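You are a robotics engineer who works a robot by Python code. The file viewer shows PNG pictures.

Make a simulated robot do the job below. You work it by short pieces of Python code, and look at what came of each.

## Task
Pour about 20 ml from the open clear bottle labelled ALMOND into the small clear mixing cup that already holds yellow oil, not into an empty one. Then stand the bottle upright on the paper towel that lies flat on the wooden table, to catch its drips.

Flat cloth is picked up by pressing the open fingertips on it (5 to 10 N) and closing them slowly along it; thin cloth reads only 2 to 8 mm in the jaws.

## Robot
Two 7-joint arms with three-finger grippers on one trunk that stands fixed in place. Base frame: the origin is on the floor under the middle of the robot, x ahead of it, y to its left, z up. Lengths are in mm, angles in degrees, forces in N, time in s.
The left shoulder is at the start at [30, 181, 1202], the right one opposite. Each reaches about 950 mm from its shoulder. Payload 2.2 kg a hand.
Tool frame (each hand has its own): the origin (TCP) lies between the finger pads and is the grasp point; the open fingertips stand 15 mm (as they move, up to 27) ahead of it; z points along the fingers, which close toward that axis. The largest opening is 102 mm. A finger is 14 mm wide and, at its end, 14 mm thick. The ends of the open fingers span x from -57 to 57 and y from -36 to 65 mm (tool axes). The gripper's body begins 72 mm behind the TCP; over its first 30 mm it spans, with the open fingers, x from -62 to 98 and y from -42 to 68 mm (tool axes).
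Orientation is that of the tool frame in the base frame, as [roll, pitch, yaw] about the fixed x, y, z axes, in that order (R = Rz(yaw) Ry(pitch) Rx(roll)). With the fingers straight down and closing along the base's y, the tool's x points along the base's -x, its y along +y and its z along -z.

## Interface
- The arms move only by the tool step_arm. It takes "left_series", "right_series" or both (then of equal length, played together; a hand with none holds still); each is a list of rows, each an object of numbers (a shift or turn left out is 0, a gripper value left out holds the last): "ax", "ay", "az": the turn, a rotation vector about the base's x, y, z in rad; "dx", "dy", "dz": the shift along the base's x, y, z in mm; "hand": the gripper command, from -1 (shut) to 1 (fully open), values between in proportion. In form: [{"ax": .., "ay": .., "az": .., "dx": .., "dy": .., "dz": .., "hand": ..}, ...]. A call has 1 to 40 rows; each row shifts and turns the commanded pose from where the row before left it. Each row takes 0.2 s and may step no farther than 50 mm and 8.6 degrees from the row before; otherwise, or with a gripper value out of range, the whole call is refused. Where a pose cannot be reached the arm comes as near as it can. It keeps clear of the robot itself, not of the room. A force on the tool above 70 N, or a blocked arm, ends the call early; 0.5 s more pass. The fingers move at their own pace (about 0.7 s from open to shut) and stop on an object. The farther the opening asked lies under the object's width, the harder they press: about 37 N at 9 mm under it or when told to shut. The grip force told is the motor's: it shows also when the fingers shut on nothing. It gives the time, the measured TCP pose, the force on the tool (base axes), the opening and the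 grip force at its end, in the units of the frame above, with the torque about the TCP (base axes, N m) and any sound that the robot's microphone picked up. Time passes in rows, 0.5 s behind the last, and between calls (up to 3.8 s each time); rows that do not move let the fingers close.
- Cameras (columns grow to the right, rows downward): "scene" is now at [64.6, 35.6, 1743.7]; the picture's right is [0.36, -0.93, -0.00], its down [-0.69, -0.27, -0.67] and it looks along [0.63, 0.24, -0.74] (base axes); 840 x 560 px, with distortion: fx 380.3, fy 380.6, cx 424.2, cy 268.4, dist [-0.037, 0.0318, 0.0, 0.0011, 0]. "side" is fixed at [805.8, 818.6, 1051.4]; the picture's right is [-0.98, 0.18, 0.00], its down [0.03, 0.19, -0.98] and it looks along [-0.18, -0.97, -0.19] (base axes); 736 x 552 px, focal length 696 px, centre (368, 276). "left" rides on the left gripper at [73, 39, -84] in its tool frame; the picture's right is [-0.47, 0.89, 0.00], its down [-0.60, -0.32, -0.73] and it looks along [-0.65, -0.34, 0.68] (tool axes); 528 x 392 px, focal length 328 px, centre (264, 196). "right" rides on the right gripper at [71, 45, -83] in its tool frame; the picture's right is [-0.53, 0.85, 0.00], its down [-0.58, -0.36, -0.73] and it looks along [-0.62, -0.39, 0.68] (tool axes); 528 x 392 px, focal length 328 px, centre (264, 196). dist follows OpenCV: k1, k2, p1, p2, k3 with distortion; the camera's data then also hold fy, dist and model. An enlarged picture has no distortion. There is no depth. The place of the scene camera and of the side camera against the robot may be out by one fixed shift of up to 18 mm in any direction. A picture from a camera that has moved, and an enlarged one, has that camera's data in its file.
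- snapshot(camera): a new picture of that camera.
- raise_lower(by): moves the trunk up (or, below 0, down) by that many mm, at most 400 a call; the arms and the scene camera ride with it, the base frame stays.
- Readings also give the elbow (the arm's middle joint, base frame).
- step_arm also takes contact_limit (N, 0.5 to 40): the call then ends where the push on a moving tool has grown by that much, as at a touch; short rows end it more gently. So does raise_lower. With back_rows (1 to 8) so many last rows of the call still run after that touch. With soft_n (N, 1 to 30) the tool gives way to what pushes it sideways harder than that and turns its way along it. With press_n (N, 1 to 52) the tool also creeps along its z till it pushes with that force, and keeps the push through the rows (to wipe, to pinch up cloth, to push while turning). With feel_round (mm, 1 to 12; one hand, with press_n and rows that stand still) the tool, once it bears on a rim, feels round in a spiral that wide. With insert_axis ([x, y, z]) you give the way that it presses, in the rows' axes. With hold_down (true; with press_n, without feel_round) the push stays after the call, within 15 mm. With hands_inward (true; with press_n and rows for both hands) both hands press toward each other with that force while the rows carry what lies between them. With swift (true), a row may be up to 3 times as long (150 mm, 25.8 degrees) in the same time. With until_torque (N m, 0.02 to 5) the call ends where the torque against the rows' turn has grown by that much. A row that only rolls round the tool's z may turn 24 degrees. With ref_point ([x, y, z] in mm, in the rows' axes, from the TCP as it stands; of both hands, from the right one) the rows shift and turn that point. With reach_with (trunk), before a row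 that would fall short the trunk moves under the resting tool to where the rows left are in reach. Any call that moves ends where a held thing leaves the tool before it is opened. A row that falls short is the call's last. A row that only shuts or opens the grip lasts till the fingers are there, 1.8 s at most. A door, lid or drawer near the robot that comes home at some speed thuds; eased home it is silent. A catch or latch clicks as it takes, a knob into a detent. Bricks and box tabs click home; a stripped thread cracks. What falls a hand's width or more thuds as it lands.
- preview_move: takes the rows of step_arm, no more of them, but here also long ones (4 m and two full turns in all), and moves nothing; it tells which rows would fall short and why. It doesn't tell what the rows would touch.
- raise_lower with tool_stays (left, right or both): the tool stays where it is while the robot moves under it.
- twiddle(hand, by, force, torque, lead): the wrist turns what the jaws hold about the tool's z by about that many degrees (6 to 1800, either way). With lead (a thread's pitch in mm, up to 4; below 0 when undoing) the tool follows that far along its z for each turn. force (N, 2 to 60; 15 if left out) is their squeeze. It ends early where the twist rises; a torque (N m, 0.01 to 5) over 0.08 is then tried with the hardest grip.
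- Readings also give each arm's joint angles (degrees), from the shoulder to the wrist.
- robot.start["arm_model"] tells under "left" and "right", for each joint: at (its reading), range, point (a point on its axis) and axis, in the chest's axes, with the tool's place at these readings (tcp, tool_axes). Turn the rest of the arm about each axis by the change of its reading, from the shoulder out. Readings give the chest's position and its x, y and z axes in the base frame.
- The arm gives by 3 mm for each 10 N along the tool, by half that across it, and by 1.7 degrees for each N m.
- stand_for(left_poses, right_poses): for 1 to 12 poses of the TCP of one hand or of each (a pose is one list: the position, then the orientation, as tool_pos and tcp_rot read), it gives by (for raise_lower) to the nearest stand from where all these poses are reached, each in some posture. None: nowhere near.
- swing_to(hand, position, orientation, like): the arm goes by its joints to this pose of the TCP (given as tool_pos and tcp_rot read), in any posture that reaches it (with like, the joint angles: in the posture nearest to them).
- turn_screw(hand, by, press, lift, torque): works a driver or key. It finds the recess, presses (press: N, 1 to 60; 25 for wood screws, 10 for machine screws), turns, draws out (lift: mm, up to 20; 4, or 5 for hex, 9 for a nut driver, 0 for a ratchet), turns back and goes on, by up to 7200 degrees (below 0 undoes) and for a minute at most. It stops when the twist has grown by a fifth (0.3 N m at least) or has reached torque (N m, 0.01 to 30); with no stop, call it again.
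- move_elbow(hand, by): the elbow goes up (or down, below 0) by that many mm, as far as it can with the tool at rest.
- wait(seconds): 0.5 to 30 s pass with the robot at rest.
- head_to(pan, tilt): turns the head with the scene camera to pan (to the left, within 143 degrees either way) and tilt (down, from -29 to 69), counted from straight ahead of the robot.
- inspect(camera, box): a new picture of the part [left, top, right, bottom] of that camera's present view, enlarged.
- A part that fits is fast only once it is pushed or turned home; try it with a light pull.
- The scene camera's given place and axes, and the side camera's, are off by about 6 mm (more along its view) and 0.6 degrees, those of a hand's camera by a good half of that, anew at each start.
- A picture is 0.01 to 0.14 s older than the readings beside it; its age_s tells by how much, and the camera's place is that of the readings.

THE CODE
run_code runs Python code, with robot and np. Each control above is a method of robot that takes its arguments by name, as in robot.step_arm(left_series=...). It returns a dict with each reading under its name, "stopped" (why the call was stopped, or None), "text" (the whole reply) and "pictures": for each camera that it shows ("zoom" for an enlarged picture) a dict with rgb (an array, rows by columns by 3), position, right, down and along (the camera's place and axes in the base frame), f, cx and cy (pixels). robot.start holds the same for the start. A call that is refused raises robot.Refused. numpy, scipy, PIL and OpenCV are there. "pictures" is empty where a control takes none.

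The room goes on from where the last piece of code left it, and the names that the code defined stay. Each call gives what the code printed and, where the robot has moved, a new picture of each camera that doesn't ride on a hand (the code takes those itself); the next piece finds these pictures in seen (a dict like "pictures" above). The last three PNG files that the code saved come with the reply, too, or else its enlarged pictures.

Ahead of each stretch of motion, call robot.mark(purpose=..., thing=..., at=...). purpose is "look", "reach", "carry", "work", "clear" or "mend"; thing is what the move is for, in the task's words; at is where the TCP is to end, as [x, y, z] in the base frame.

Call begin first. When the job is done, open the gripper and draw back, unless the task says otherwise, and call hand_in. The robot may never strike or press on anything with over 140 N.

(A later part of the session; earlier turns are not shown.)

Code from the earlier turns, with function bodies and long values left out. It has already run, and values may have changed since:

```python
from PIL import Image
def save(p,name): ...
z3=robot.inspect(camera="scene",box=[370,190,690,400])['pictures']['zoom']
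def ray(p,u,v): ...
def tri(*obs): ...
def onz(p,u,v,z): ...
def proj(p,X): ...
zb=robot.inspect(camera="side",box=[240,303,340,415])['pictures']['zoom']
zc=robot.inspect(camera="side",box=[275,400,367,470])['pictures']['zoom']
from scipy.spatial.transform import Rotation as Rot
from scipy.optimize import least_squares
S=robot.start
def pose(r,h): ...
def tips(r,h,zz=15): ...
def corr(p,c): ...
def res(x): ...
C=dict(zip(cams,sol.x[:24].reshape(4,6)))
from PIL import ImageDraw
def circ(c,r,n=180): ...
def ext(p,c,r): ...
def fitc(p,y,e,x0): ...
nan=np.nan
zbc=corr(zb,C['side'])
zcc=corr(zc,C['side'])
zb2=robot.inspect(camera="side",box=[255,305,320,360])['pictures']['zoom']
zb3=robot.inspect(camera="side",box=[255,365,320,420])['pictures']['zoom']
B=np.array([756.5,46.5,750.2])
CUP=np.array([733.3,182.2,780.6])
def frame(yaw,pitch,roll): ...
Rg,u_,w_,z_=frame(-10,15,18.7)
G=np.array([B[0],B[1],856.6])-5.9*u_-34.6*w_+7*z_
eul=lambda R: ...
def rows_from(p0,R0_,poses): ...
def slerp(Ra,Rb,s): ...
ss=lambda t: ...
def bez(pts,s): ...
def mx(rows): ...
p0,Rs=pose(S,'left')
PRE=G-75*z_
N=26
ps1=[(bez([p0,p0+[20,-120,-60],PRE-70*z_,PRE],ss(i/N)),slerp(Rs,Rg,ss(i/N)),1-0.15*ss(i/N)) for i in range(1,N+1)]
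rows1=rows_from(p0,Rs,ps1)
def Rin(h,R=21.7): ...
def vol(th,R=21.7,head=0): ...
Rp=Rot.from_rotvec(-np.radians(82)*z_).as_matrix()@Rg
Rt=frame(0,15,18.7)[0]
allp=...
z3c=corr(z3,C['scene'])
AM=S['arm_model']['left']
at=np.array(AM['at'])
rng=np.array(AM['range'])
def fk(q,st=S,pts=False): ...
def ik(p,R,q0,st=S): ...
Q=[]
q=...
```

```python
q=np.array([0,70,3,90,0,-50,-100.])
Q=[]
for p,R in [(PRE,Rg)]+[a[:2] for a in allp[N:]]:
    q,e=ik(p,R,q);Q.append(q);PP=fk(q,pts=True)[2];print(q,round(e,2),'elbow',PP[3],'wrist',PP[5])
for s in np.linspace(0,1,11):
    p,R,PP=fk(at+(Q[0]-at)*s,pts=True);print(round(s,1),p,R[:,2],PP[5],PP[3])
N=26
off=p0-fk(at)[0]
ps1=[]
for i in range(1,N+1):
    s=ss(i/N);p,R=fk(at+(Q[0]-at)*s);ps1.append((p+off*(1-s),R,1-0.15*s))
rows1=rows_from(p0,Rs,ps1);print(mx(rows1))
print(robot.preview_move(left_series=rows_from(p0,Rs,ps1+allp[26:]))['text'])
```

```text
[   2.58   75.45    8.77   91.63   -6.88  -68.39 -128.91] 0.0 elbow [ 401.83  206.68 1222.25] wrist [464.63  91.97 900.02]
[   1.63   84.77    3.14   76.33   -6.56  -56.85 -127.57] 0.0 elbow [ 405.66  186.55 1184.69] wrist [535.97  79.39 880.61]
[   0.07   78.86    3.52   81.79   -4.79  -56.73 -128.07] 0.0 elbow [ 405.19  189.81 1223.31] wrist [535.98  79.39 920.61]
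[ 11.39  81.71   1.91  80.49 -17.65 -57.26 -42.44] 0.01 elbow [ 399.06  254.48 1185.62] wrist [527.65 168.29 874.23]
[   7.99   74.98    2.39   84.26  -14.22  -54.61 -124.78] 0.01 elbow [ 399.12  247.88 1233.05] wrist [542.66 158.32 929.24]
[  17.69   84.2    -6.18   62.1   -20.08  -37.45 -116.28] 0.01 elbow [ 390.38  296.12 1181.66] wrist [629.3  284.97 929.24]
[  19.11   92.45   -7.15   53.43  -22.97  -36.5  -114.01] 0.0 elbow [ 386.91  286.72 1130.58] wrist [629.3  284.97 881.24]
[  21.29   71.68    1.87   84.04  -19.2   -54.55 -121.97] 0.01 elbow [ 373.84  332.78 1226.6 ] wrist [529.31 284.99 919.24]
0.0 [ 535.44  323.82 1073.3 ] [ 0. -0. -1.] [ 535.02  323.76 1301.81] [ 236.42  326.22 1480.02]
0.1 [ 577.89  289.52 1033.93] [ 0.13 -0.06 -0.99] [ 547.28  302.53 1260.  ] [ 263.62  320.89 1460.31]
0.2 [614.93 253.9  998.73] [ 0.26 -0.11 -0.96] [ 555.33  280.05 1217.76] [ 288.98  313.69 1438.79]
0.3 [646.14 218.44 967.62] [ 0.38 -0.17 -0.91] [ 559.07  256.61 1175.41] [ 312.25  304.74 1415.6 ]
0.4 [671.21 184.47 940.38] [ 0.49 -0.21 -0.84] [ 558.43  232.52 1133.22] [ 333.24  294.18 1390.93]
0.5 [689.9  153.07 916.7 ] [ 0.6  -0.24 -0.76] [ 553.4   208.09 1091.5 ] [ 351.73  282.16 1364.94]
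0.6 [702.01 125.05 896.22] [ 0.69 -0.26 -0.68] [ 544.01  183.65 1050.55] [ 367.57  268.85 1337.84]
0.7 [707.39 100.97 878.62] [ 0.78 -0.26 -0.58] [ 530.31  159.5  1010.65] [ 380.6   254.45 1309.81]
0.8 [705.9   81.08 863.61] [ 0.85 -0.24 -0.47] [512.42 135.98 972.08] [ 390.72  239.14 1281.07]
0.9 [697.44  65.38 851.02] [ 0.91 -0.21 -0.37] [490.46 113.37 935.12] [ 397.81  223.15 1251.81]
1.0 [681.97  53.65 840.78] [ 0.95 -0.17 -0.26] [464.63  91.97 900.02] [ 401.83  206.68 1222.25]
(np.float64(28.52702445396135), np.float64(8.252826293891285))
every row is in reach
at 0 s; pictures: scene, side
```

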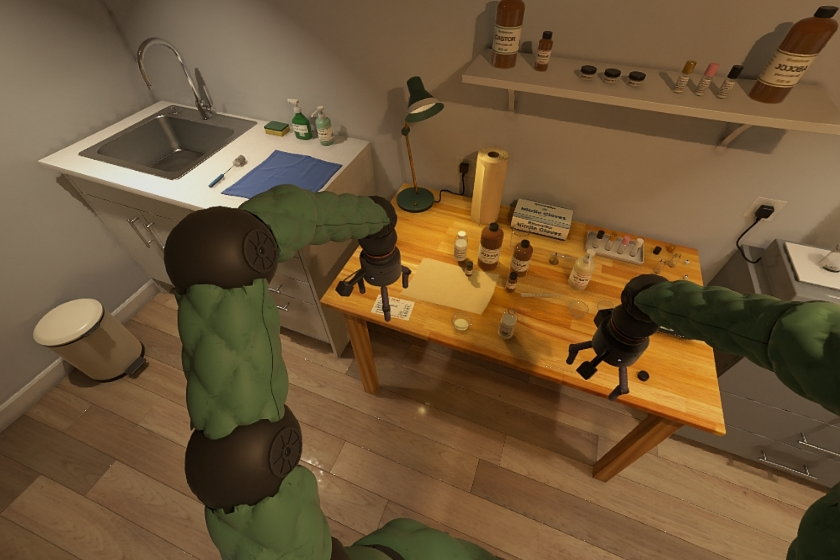

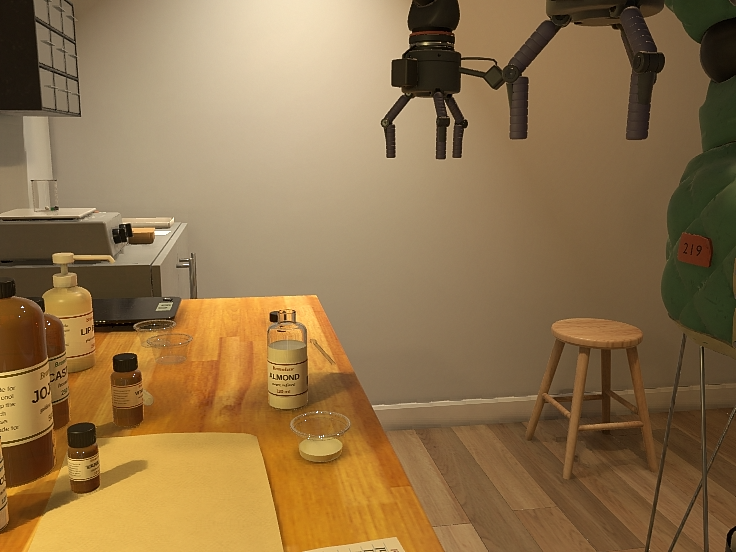

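```python
def path1(N=27):
    out=[]
    for i in range(1,N+1):
        s=ss(i/N);b=s*s*(1-s)*6.75
        p,R=fk(at+(Q[0]-at)*s+b*np.array([-1,-5,0,9,0,-3,0]));out.append((p+off*(1-s),R,1-0.15*s))
    return out
ps1=path1();rows1=rows_from(p0,Rs,ps1);print(mx(rows1))
for p,R,h in ps1[6::2]:
    T=np.array([p+R@np.array([57*np.cos(a),57*np.sin(a),20]) for a in np.radians([90,-30,210])])
    print(p,'to bottle',(np.linalg.norm(T[:,:2]-B[:2],axis=1).min()-30).round(),'low',T[:,2].min().round())
print(robot.preview_move(left_series=rows_from(p0,Rs,ps1+allp[26:]))['text'])
```

```text
(np.float64(25.76475205560839), np.float64(7.994703464754698))
[ 599.83  262.83 1009.2 ] to bottle 177.0 low 978.0
[623.19 226.73 981.63] to bottle 135.0 low 943.0
[642.03 187.57 956.3 ] to bottle 99.0 low 911.0
[655.58 149.99 934.85] to bottle 76.0 low 884.0
[664.85 117.93 917.03] to bottle 62.0 low 865.0
[671.47  93.38 901.28] to bottle 31.0 low 853.0
[676.44  76.24 885.91] to bottle 12.0 low 844.0
[679.9   65.13 870.37] to bottle 8.0 low 835.0
[681.65  58.41 855.85] to bottle 11.0 low 814.0
[682.03  54.81 844.97] to bottle 16.0 low 800.0
[681.97  53.65 840.78] to bottle 18.0 low 794.0
every row is in reach
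at 0 s; pictures: scene, side
```

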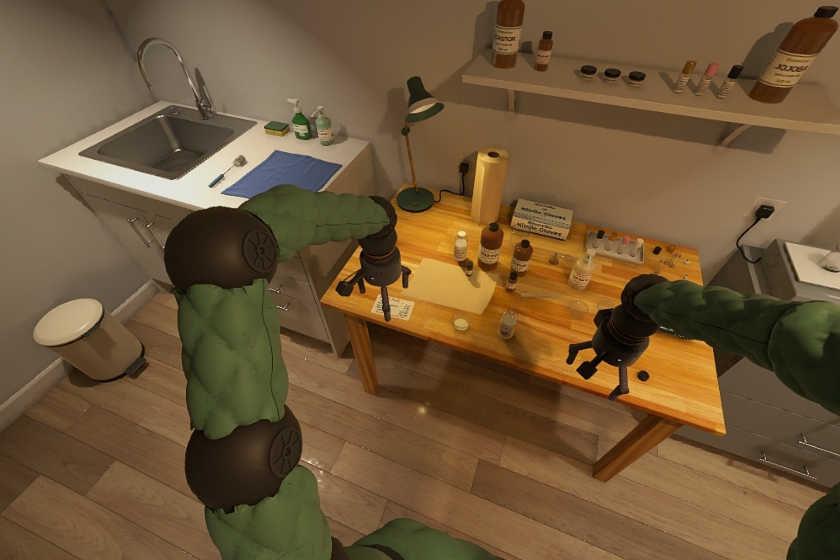

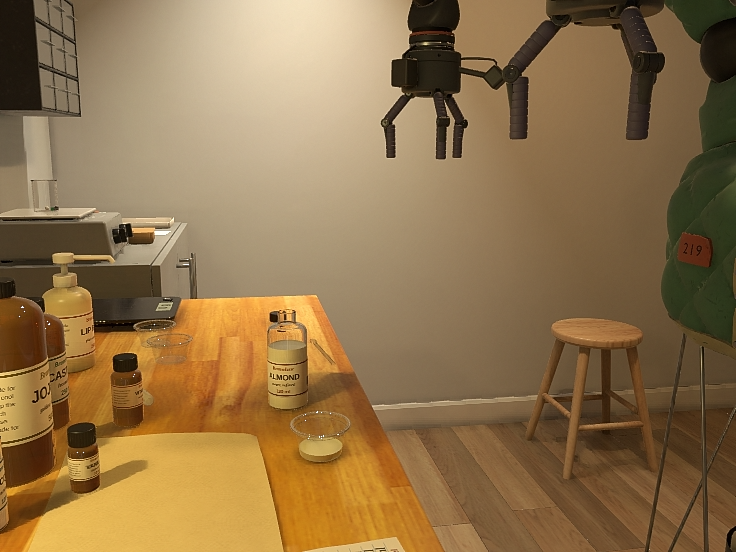

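```python
PRE=G-88*z_
Q[0],e=ik(PRE,Rg,Q[0])
ps1=path1();rows1=rows_from(p0,Rs,ps1);print(mx(rows1))
t=robot.preview_move(left_series=rows_from(p0,Rs,ps1+allp[26:]))['text'];print(t)
assert t.startswith('every row')
robot.mark(purpose="reach",thing="open clear bottle labelled ALMOND",at=[float(v) for v in G])
r=robot.step_arm(left_series=rows1);print(r['text'],r['pictures'].keys())
cmd=(ps1[-1][0].copy(),ps1[-1][1].copy());print(cmd[0],eul(cmd[1]))
L1=robot.snapshot(camera='left')['pictures']['left']
def overlay(p,pc,curves,name,sc=1):
    im=Image.fromarray(np.asarray(p['rgb']).astype(np.uint8));im=im.resize((im.width*sc,im.height*sc),Image.LANCZOS);d=ImageDraw.Draw(im)
    for c in curves:
        for uv in np.atleast_2d(proj(pc,c))*sc: d.ellipse([uv[0]-.7,uv[1]-.7,uv[0]+.7,uv[1]+.7],fill=(0,255,255))
    im.save(name)
def botc(B): return [circ(B+[0,0,h],rr,40) for h,rr in[(0,23),(71.6,22.5),(98,10.6),(111.3,10.6)]]
overlay(L1,corr(L1,np.zeros(6)),botc(B),'a.png',2)
zs1=robot.inspect(camera="side",box=[240,240,520,450])['pictures']['zoom'];overlay(zs1,corr(zs1,C['side']),tips(r,'left',17),'b.png')
```

```text
(np.float64(25.60647178943216), np.float64(7.996870836835206))
every row is in reach
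time_s: 6.6
left_tool_pos: [666.9, 55.3, 844.9]
left_tcp_rot: [105.9, -17.8, 74.8]
left_force: [0.0, -0.6, 0.9]
left_moment: [-0.01, 0.03, 0.03]
left_width: 94.1
left_grasp_force: 0.0
left_joint angles: [2.7, 72.8, 11.2, 94.2, -7.2, -70.8, -129.0]
left_elbow: [399.1, 211.3, 1232.0]
right_tool_pos: [538.8, -153.0, 1046.5]
right_tcp_rot: [179.9, -0.1, 180.0]
right_force: [-0.3, 0.6, 0.1]
right_moment: [0.02, 0.01, -0.03]
right_width: 99.6
right_grasp_force: 0.0
right_joint angles: [-5.9, 30.5, 8.1, 97.8, -26.9, 49.0, 24.6]
right_elbow: [268.8, -252.7, 1477.6]
left joints allow a turn about the tool's z of: [40.0, -300.0]
trunk travel left (down, up): [-287.0, 253.0]
chest position: [4.9, -0.3, 1202.1]
chest axes: [[1.0, 0.0, -0.0037], [0.0, 1.0, 0.0002], [0.0037, -0.0002, 1.0]]
head pan, tilt: [21.3, 47.5] dict_keys([])
[669.61  55.83 844.14] [105.8  -18.04  74.99]
at 7 s; pictures: scene, side, a.png, b.png
```

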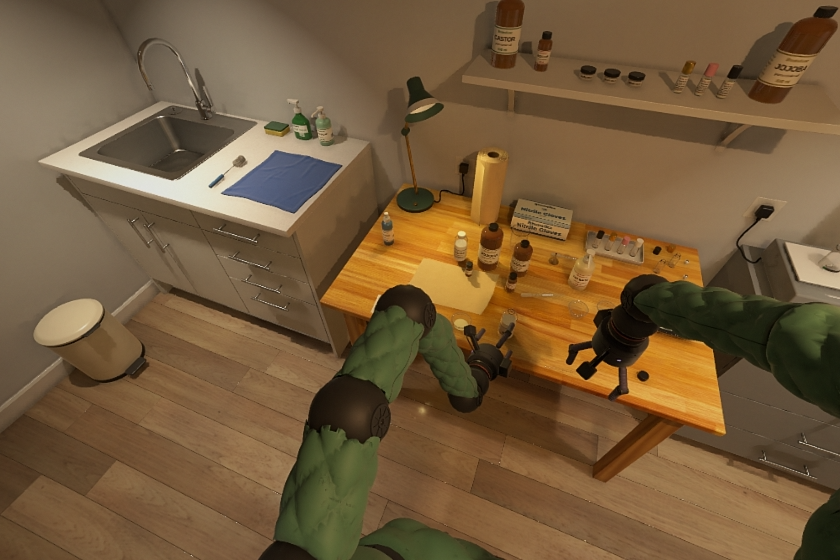

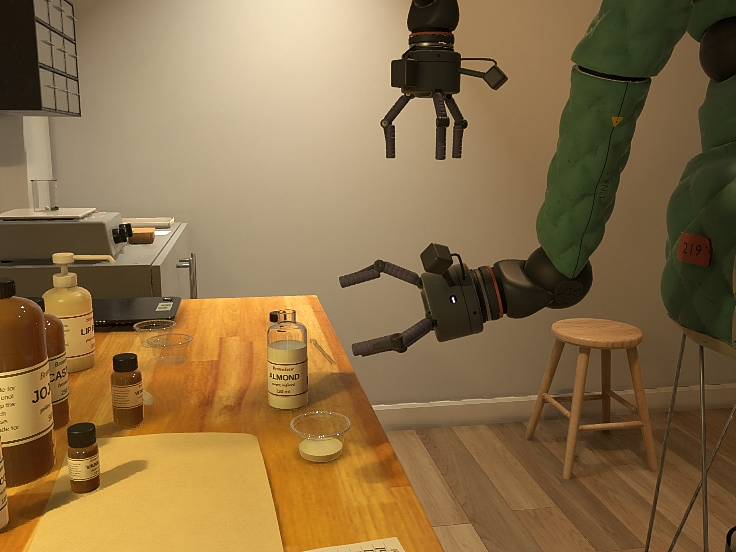

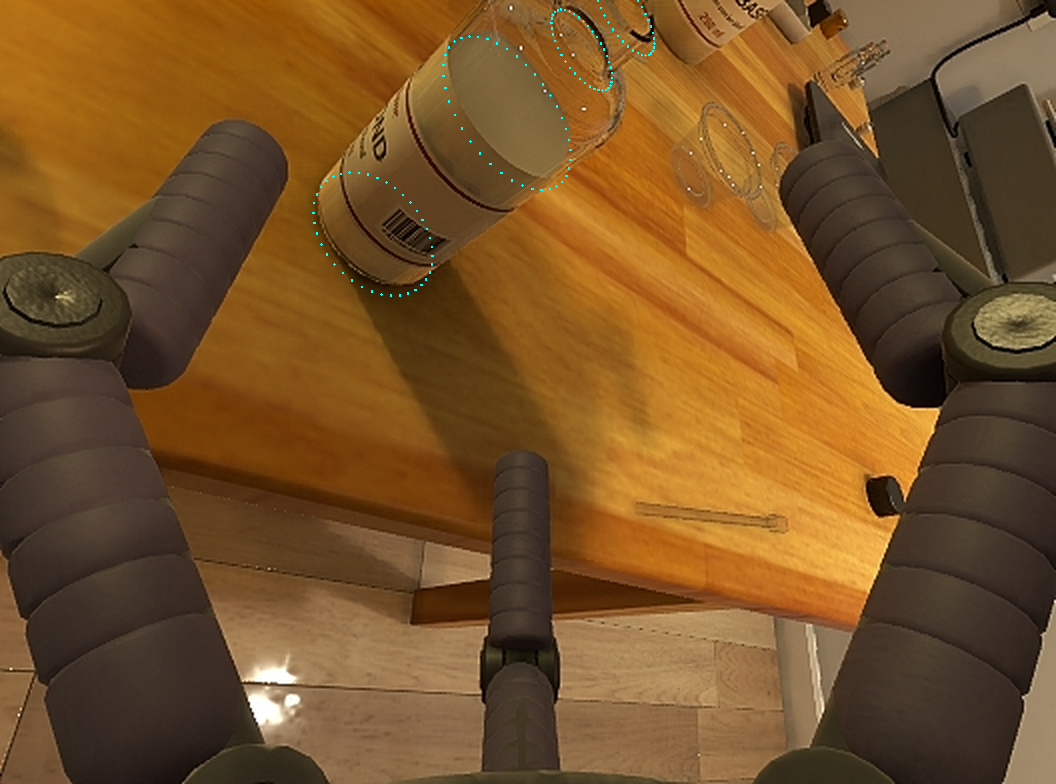

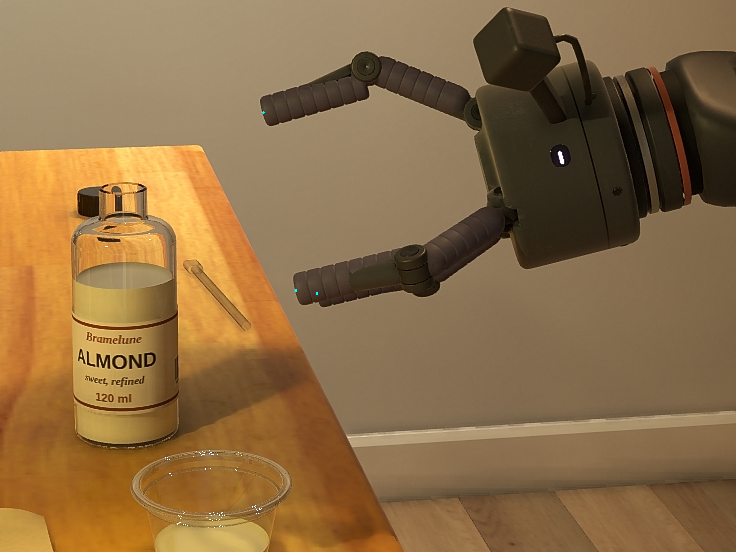

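```python
p1,R1=pose(r,'left')
def linedist(pc,uv,a,d):
    o,dr=ray(pc,*uv);n=np.cross(dr,d);n/=np.linalg.norm(n);return abs((a-o)@n)
sil={210:[(493,500),(549,500),(491,620),(553,620)],-30:[(200,140),(165,186),(284,188),(236,279),(192,362)],90:[(780,196),(833,291),(886,386),(863,156),(904,209)]}
tipe={210:[(522,451)],-30:[(240,120),(277,140)],90:[(828,140),(793,160)]}
def resf(x):
    pc=corr(L1,x[:6]);rho,rf,zt=x[6:9];o=list(x[:3]/2)+list(x[3:6]/0.3)+[(rho-54.05)/0.5,(rf-7)/0.3,(zt-16.5)/0.7]
    for a,l in sil.items():
        c=np.array([rho*np.cos(np.radians(a)),rho*np.sin(np.radians(a)),0])
        o+=[(linedist(pc,np.array(uv)/2,p1+R1@c,R1[:,2])-rf)/0.25 for uv in l]
        ring=proj(pc,p1+circ(c+[0,0,zt],rf-0.5,720)@R1.T)
        import cv2
        o+=[cv2.pointPolygonTest(ring.astype(np.float32),(uv[0]/2,uv[1]/2),True)/1.0 for uv in tipe[a]]
    return np.array(o)
sf=least_squares(resf,np.r_[np.zeros(6)+0.1,54,7,16.5],diff_step=1e-2);print(sf.x,sf.fun)
ch=np.r_[R1.T@sf.x[:3],R1.T@sf.x[3:6]]
def hc(p,R): return corr(p,np.r_[R@ch[:3],R@ch[3:]])
zh=robot.inspect(camera="left",box=[140,0,350,156])['pictures']['zoom']
overlay(zh,hc(zh,R1),botc(B),'a.png',2)
zz=robot.inspect(camera="scene",box=[440,300,560,385])['pictures']['zoom']
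overlay(zz,corr(zz,C['scene']),botc(B)+[p1+circ([54*np.cos(a),54*np.sin(a),16.5],7,20)@R1.T for a in np.radians([90,-30,210])],'b.png')
```

```text
[-2.07 -1.49 -3.02 -0.11 -0.42 -0.   54.38  6.58 16.61] [-1.04 -0.74 -1.51 -0.37 -1.41 -0.02  0.66 -1.39  0.16  1.66  0.19 -0.44  0.24 -0.47 -0.37  0.03  1.25 -0.19 -1.23  0.62 -0.1   0.95 -0.65 -1.8
 -0.57 -0.09 -0.22  0.05]
at 7 s; pictures: a.png, b.png
```

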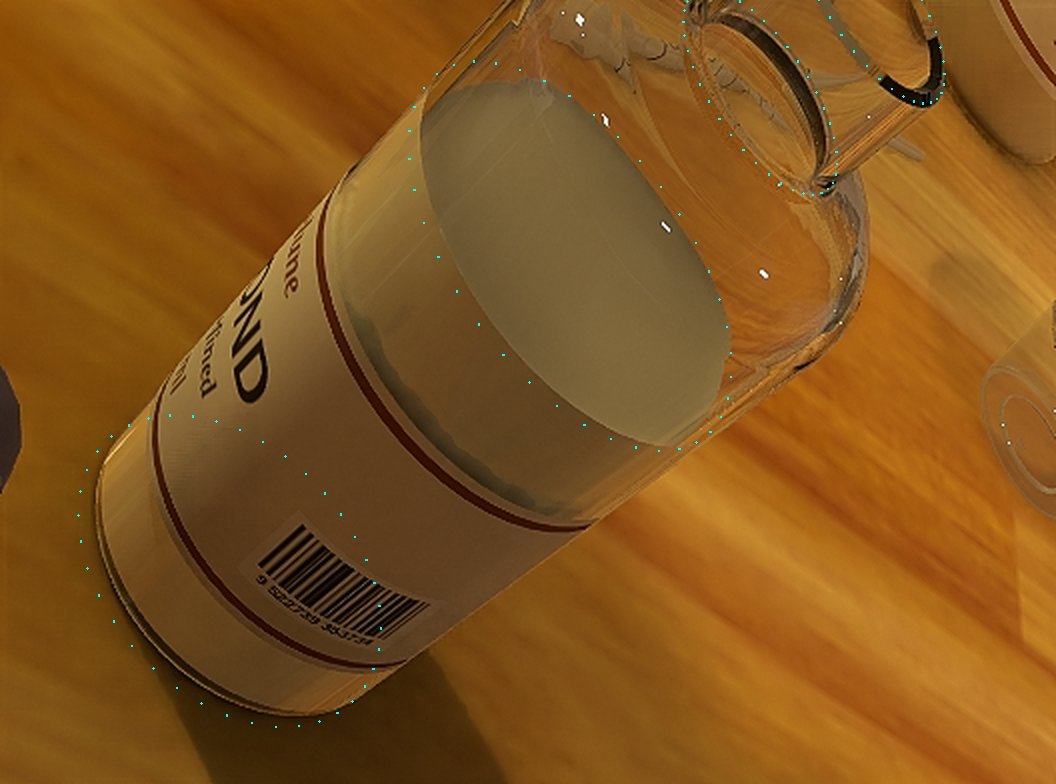

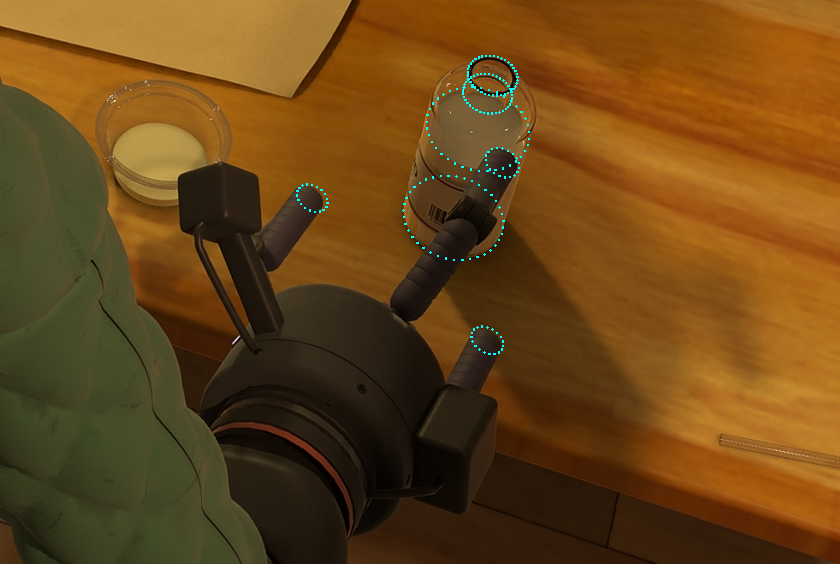

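```python
H=lambda w:w/51-1
N=10
ps=[(p1+(G-p1)*ss(i/N),slerp(R1,Rg,ss(i/N)),H(94-10*ss(i/N))) for i in range(1,N+1)]
r=robot.step_arm(left_series=rows_from(p1,R1,ps))
def brief(r): print(r['stopped'],*[f"{k}={r[k]}" for k in('time_s','left_tool_pos','left_tcp_rot','left_force','left_moment','left_width','left_grasp_force')],[l for l in r['text'].splitlines() if 'sound' in l.lower() or 'heard' in l.lower()])
brief(r);print(G)
zs1=robot.inspect(camera="side",box=[230,280,420,422])['pictures']['zoom'];save(zs1,'a.png')
L2=robot.snapshot(camera='left')['pictures']['left'];overlay(L2,hc(L2,pose(r,'left')[1]),botc(B),'b.png',2)
zz=robot.inspect(camera="scene",box=[450,285,570,365])['pictures']['zoom'];save(zz,'c.png')
```

```text
None time_s=8.9 left_tool_pos=[753.9, 40.5, 821.4] left_tcp_rot=[106.0, -17.7, 74.7] left_force=[0.6, 0.8, -0.5] left_moment=[-0.01, 0.0, -0.01] left_width=84.0 left_grasp_force=0.0 []
[753.32  41.07 821.37]
at 9 s; pictures: scene, side, a.png, b.png, c.png
```

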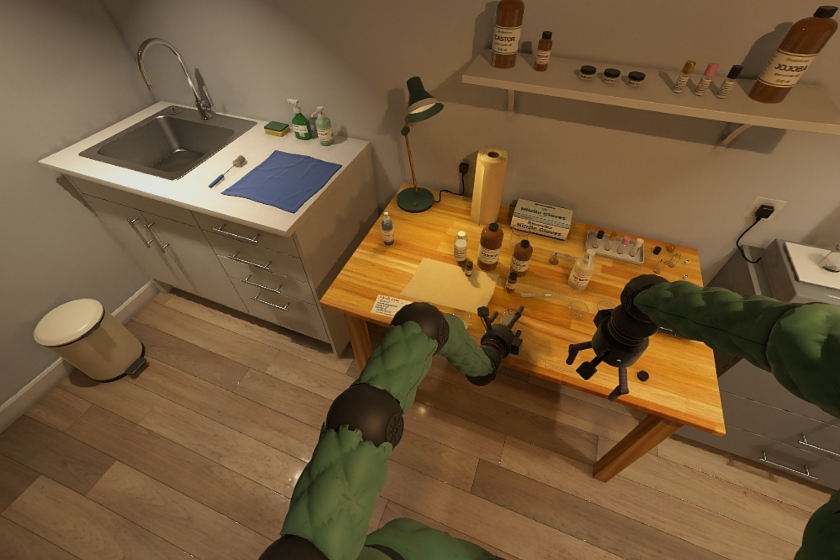

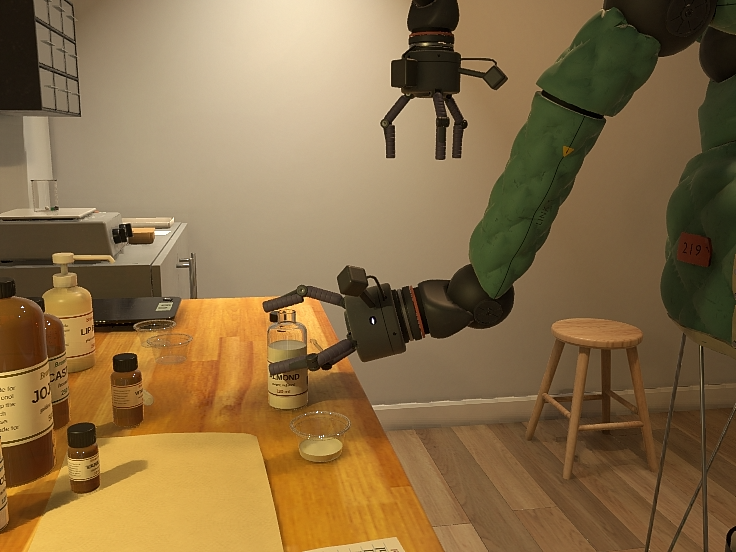

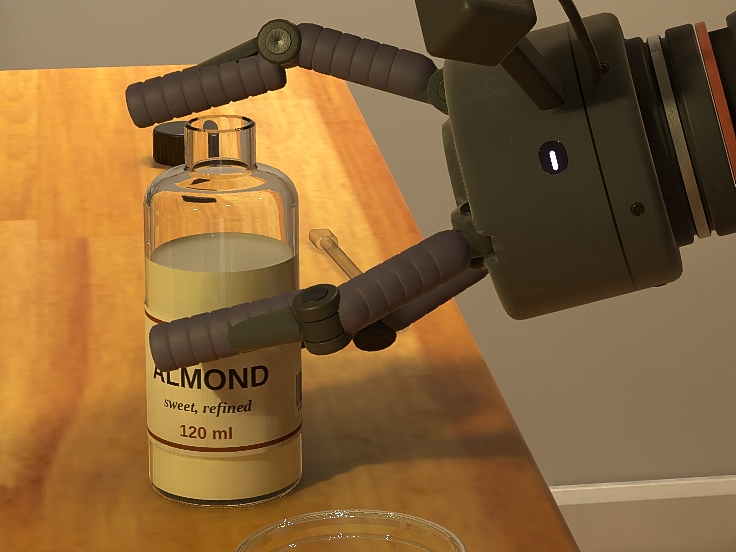

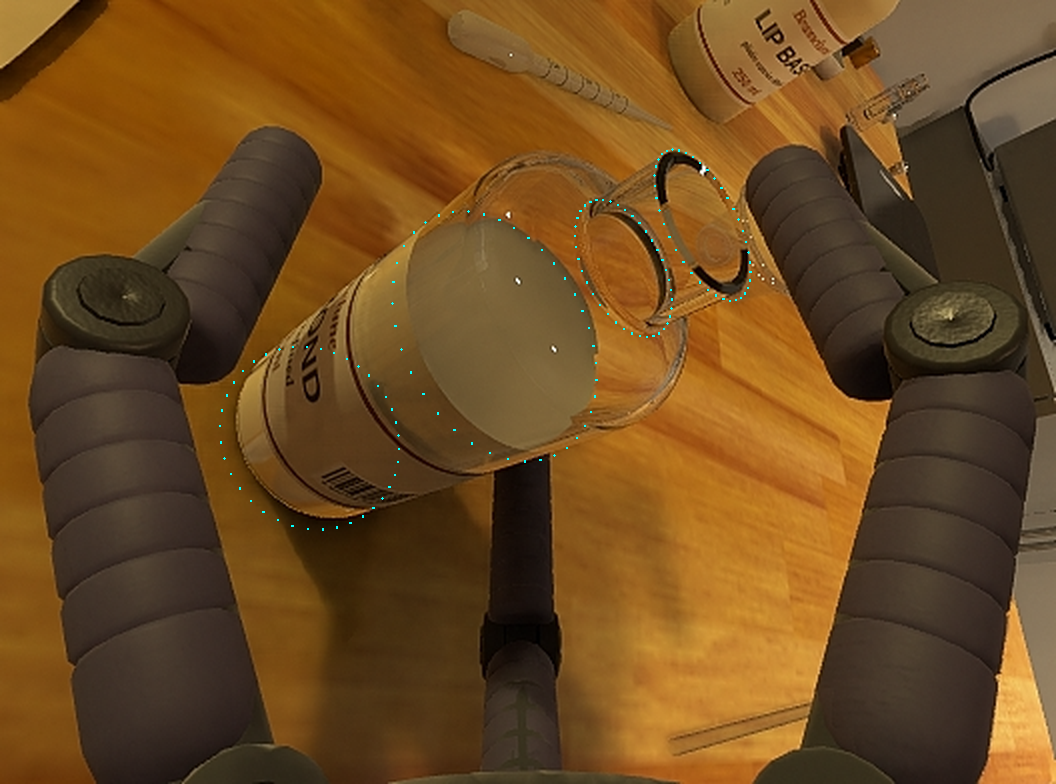

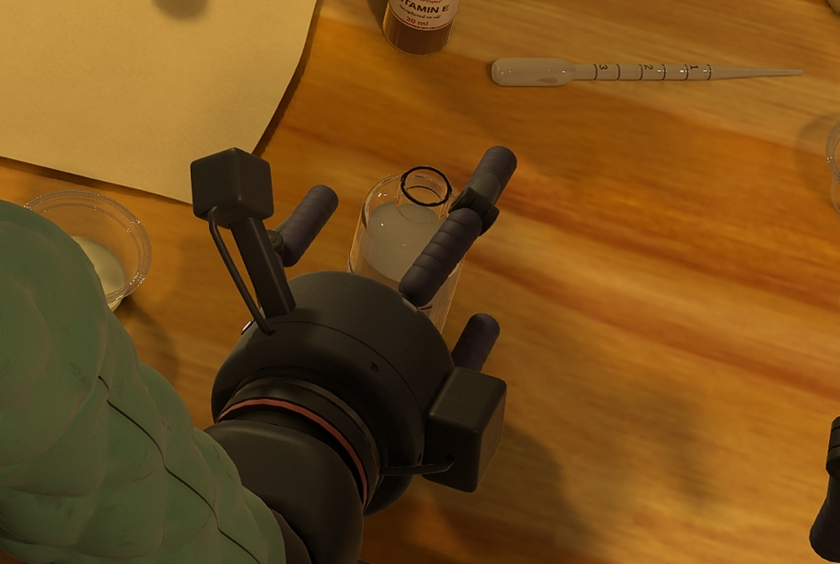

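```python
r=robot.step_arm(left_series=[dict(dz=-0.4,hand=H(74)),dict(dz=-0.4,hand=H(66)),dict(hand=H(62)),dict(hand=H(58)),dict(hand=H(52)),dict(hand=H(52)),dict(hand=H(52))])
brief(r)
zs1=robot.inspect(camera="side",box=[230,280,420,422])['pictures']['zoom'];overlay(zs1,corr(zs1,C['side']),botc(B),'a.png')
L3=robot.snapshot(camera='left')['pictures']['left'];overlay(L3,hc(L3,pose(r,'left')[1]),botc(B),'b.png',2)
zz=robot.inspect(camera="scene",box=[450,285,570,365])['pictures']['zoom'];overlay(zz,corr(zz,C['scene']),botc(B)[-1:],'c.png')
```

```text
None time_s=11.3 left_tool_pos=[754.7, 40.8, 821.4] left_tcp_rot=[105.7, -18.0, 75.3] left_force=[-0.3, -0.3, -0.2] left_moment=[0.01, -0.01, 0.05] left_width=55.1 left_grasp_force=19.5 []
at 11 s; pictures: scene, side, a.png, b.png, c.png
```

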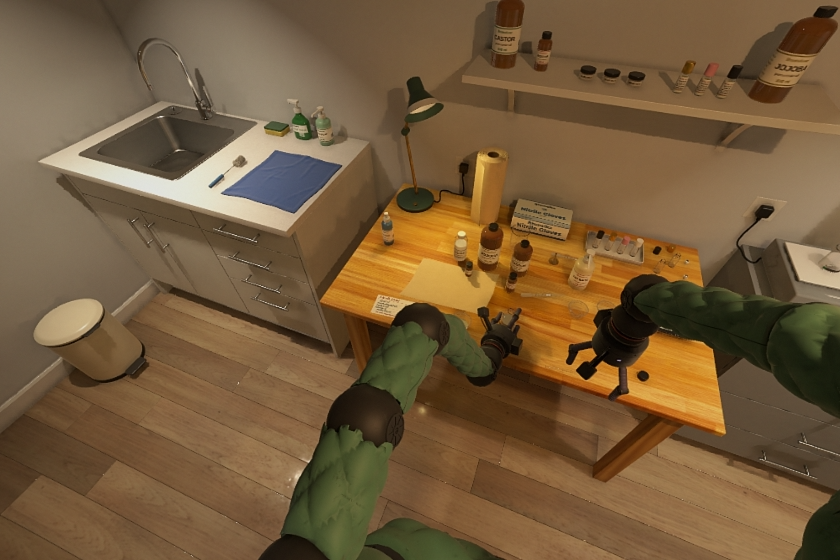

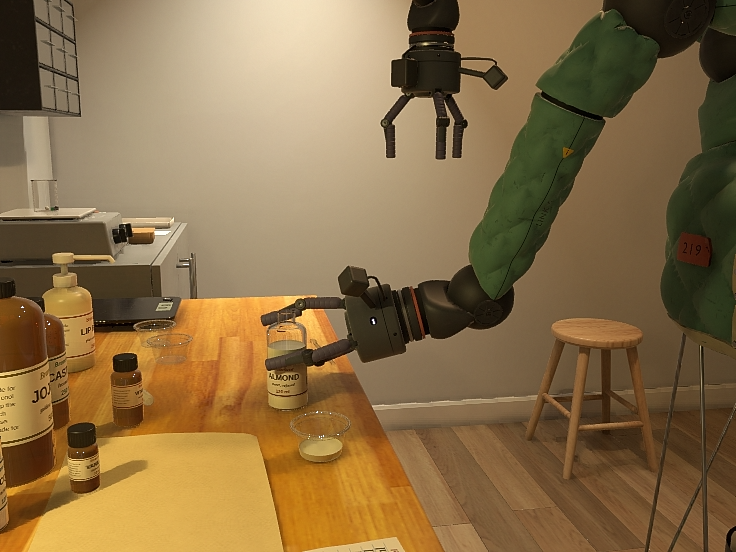

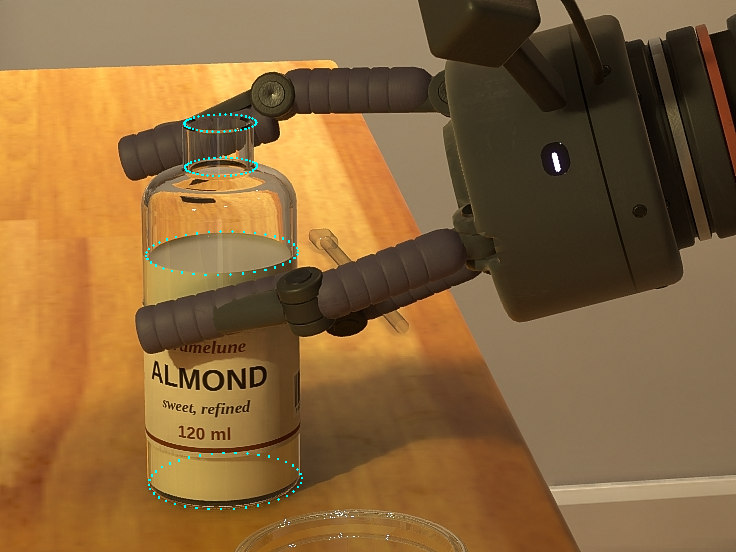

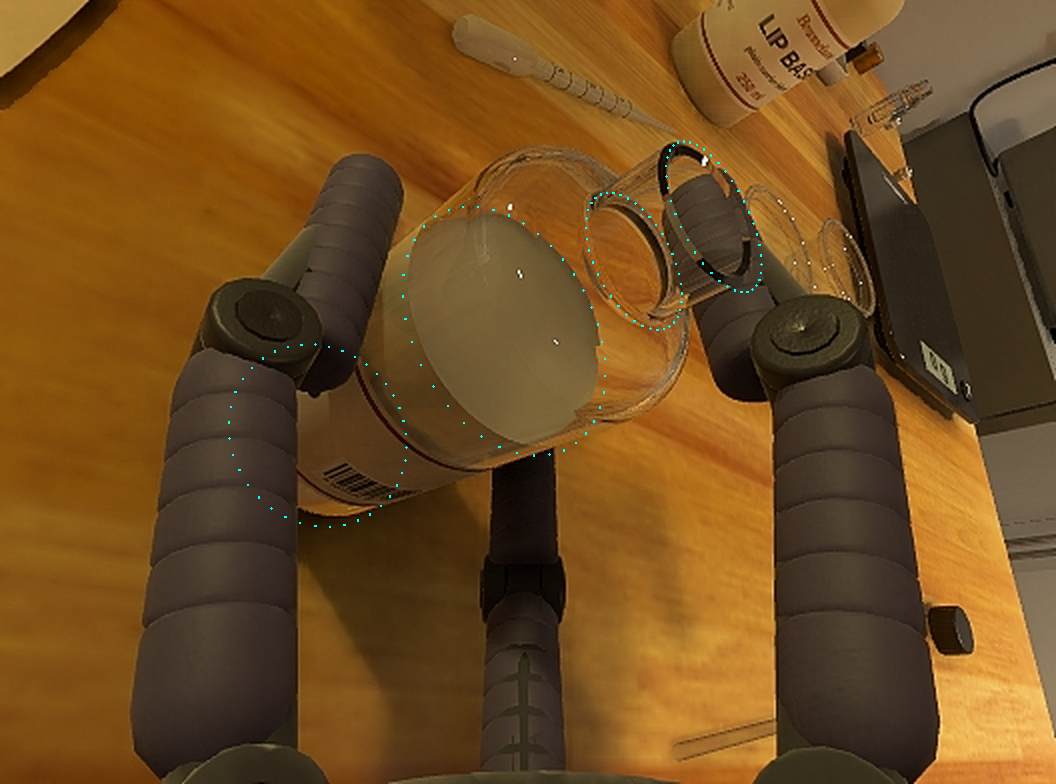

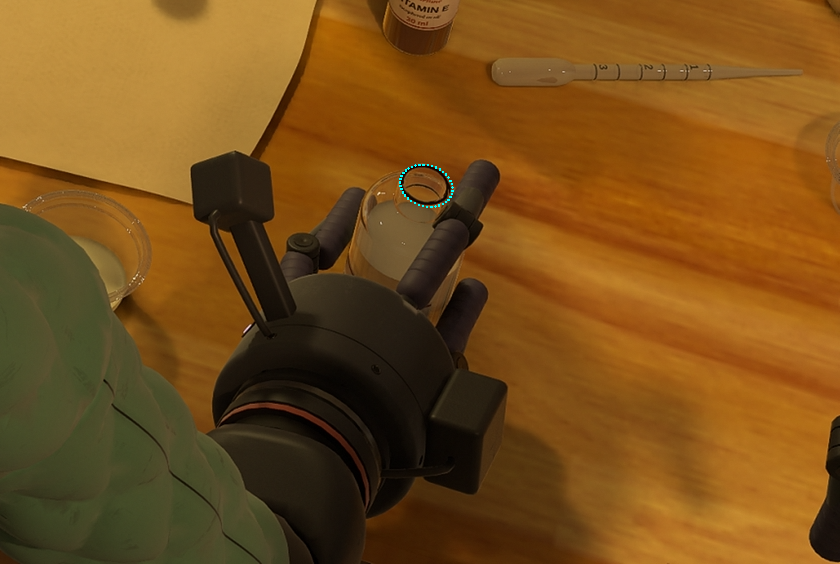

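```python
pg,Rg2=pose(r,'left');F0=np.array(r['left_force'])
Bt=Rg2.T@(B+[0.6,0,0]-pg);At=Rg2.T@np.array([0,0,1.]);zt=Rg2[:,2]
from scipy.optimize import brentq
def Rroll(psi): return Rot.from_rotvec(-np.radians(psi)*zt).as_matrix()@Rg2
def tilt(R): return np.degrees(np.arccos(np.clip((R@At)[2],-1,1)))
def lipof(p,R):
    a=R@At;dn=np.array([0,0,-1.])+a[2]*a;dn/=np.linalg.norm(dn);return p+R@Bt+111.3*a+10*dn
def pourpose(th,dxy=(0,0)):
    R=Rroll(brentq(lambda s:tilt(Rroll(s))-th,1,110));t=np.radians(th)
    need=750+111.3*np.cos(t)+13*np.sin(t)+12
    z=np.logaddexp(809/3,need/3)*3
    lip=np.array([CUP[0]+dxy[0],CUP[1]-9-0.4*max(0,70-th)+dxy[1],z])
    return lip-lipof(np.zeros(3),R),R
e1=np.cross(At,[0,0,1]);e1/=np.linalg.norm(e1);e2=np.cross(At,e1)
ang=np.linspace(0,2*np.pi,36)
def ringt(h,rr,ang=ang): return Bt+h*At+rr*(np.outer(np.cos(ang),e1)+np.outer(np.sin(ang),e2))
parts={'bottle':np.vstack([ringt(h,23) for h in np.arange(0,89,4)]+[ringt(93,21),ringt(96,17),ringt(111,10.6)])}
fp=[]
for a in np.radians([90,-30,210]):
    d=np.array([np.cos(a),np.sin(a),0])
    fp+=[circ(d*34.5+[0,0,z],7,12) for z in range(-70,26,5)]+[circ(d*43+[0,0,z],9,12) for z in(-30,-23,-16)]
parts['fingers']=np.vstack(fp)
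parts['body']=np.vstack([circ([0,0,z],44,36) for z in range(-130,-70,10)])
parts['cam']=np.array([[x,y,z] for x in(62,98) for y in(25,62) for z in(-110,-72)])
def clear(p,R):
    o={}
    for k,v in parts.items():
        W=p+v@R.T;rad=np.linalg.norm(W[:,:2]-CUP[:2],axis=1)
        dc=np.hypot(np.clip(rad-30.5,0,None),np.clip(W[:,2]-781.5,0,None)).min()
        dt=np.hypot(np.clip(658-W[:,0],0,None),np.clip(W[:,2]-750,0,None)).min()
        o[k]=(int(dc),int(dt))
    return o
for th in(60,66,70,73,76,79,82,85): print(th,pourpose(th)[0],lipof(*pourpose(th)),clear(*pourpose(th)))
pe,Re=pourpose(62);psie=brentq(lambda s:tilt(Rroll(s))-62,1,110)
N=22
ps2=[(bez([pg,pg+[0,0,30],pe+[5,-45,18],pe],ss(i/N)),Rroll(psie*ss((i/N-0.15)/0.85)),H(49)) for i in range(1,N+1)]
for p,R,_ in ps2[1::2]: print(p,round(tilt(R)),clear(p,R))
rows2=rows_from(pg,Rg2,ps2);print(mx(rows2))
print(robot.preview_move(left_series=rows_from(pg,Rg2,ps2+[pourpose(t) for t in(70,76,84)]))['text'])
```

```text
60 [732.18 126.4  822.86] [733.3  169.2  828.91] {'bottle': (19, 12), 'fingers': (9, 27), 'body': (59, 52), 'cam': (51, 43)}
66 [733.13 128.39 817.71] [733.3  171.6  819.25] {'bottle': (13, 12), 'fingers': (9, 21), 'body': (55, 47), 'cam': (45, 29)}
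70 [733.81 129.99 814.64] [733.3  173.2  813.15] {'bottle': (9, 12), 'fingers': (10, 18), 'body': (53, 44), 'cam': (42, 20)}
73 [734.34 130.13 813.98] [733.3  173.2  810.23] {'bottle': (8, 15), 'fingers': (12, 17), 'body': (52, 43), 'cam': (41, 15)}
76 [734.88 130.41 815.24] [733.3  173.2  809.24] {'bottle': (8, 19), 'fingers': (13, 18), 'body': (53, 44), 'cam': (41, 13)}
79 [735.44 130.8  817.27] [733.3  173.2  809.04] {'bottle': (10, 25), 'fingers': (15, 20), 'body': (53, 46), 'cam': (41, 11)}
82 [736.   131.32 819.45] [733.3  173.2  809.01] {'bottle': (11, 30), 'fingers': (17, 23), 'body': (53, 48), 'cam': (41, 10)}
85 [736.58 131.97 821.63] [733.3 173.2 809. ] {'bottle': (12, 36), 'fingers': (18, 25), 'body': (54, 50), 'cam': (41, 9)}
[754.67  40.87 823.43] 0 {'bottle': (84, 2), 'fingers': (67, 35), 'body': (85, 51), 'cam': (115, 134)}
[754.33  41.71 828.31] 0 {'bottle': (83, 6), 'fingers': (69, 40), 'body': (87, 56), 'cam': (119, 138)}
[753.16  44.69 833.83] 4 {'bottle': (83, 10), 'fingers': (69, 47), 'body': (88, 61), 'cam': (119, 141)}
[750.83  50.95 838.  ] 10 {'bottle': (81, 12), 'fingers': (65, 54), 'body': (87, 66), 'cam': (113, 139)}
[747.43  60.86 839.59] 18 {'bottle': (76, 12), 'fingers': (56, 59), 'body': (84, 67), 'cam': (100, 131)}
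[743.43  73.83 838.34] 28 {'bottle': (66, 11), 'fingers': (45, 53), 'body': (78, 66), 'cam': (82, 113)}
[739.5   88.48 834.86] 38 {'bottle': (53, 10), 'fingers': (33, 45), 'body': (71, 63), 'cam': (64, 92)}
[736.27 102.97 830.25] 47 {'bottle': (39, 10), 'fingers': (22, 38), 'body': (65, 59), 'cam': (52, 72)}
[734.05 115.35 825.74] 55 {'bottle': (28, 10), 'fingers': (15, 31), 'body': (61, 54), 'cam': (48, 54)}
[732.85 123.87 822.44] 60 {'bottle': (20, 11), 'fingers': (10, 27), 'body': (58, 52), 'cam': (49, 42)}
[732.48 127.01 821.19] 62 {'bottle': (17, 12), 'fingers': (9, 25), 'body': (58, 50), 'cam': (49, 38)}
(np.float64(7.915303209490377), np.float64(5.160766885639722))
every row is in reach
at 11 s; pictures: scene, side
```

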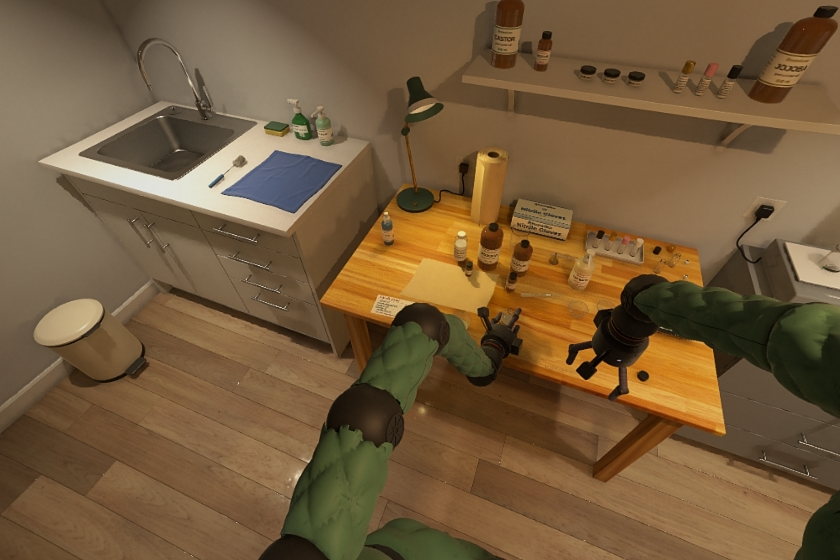

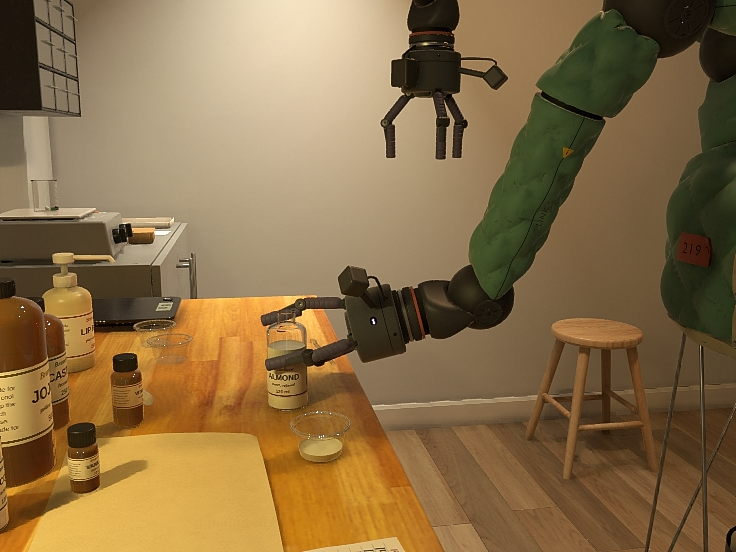

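```python
pe,Re=pourpose(55,(0,1));psie=brentq(lambda s:tilt(Rroll(s))-55,1,110)
N=22
ps2=[(bez([pg,pg+[0,0,36],pe+[5,-35,20],pe],ss(i/N)),Rroll(psie*ss((i/N-0.2)/0.8)),H(49)) for i in range(1,N+1)]
print(min(min(min(v) for v in clear(p,R).values()) for p,R,_ in ps2[5:]))
robot.mark(purpose="carry",thing="ALMOND bottle, to the mixing cup that holds yellow oil",at=[float(v) for v in pe])
r=robot.step_arm(left_series=rows_from(pg,Rg2,ps2));brief(r)
def look(r):
    global zp,Lh
    p,R=pose(r,'left');print('tilt',tilt(R),'lip',lipof(p,R))
    cur=[p+ringt(h,rr)@R.T for h,rr in[(0,23),(98,10.6),(111.3,10.6)]]
    zp=robot.inspect(camera="side",box=[240,340,420,475])['pictures']['zoom'];overlay(zp,corr(zp,C['side']),cur,'a.png')
    Lh=robot.snapshot(camera='left')['pictures']['left'];overlay(Lh,hc(Lh,R),cur+[circ(CUP,30.3,60)],'b.png',2)
look(r)
zz=robot.inspect(camera="scene",box=[410,285,530,365])['pictures']['zoom'];save(zz,'c.png')
```

```text
9
None time_s=16.1 left_tool_pos=[732.1, 126.1, 827.1] left_tcp_rot=[108.5, 36.4, 91.3] left_force=[0.2, 0.9, -1.3] left_moment=[0.06, -0.02, 0.0] left_width=54.5 left_grasp_force=35.5 []
tilt 54.46437288917018 lip [734.12 168.08 837.26]
at 16 s; pictures: scene, side, a.png, b.png, c.png
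```

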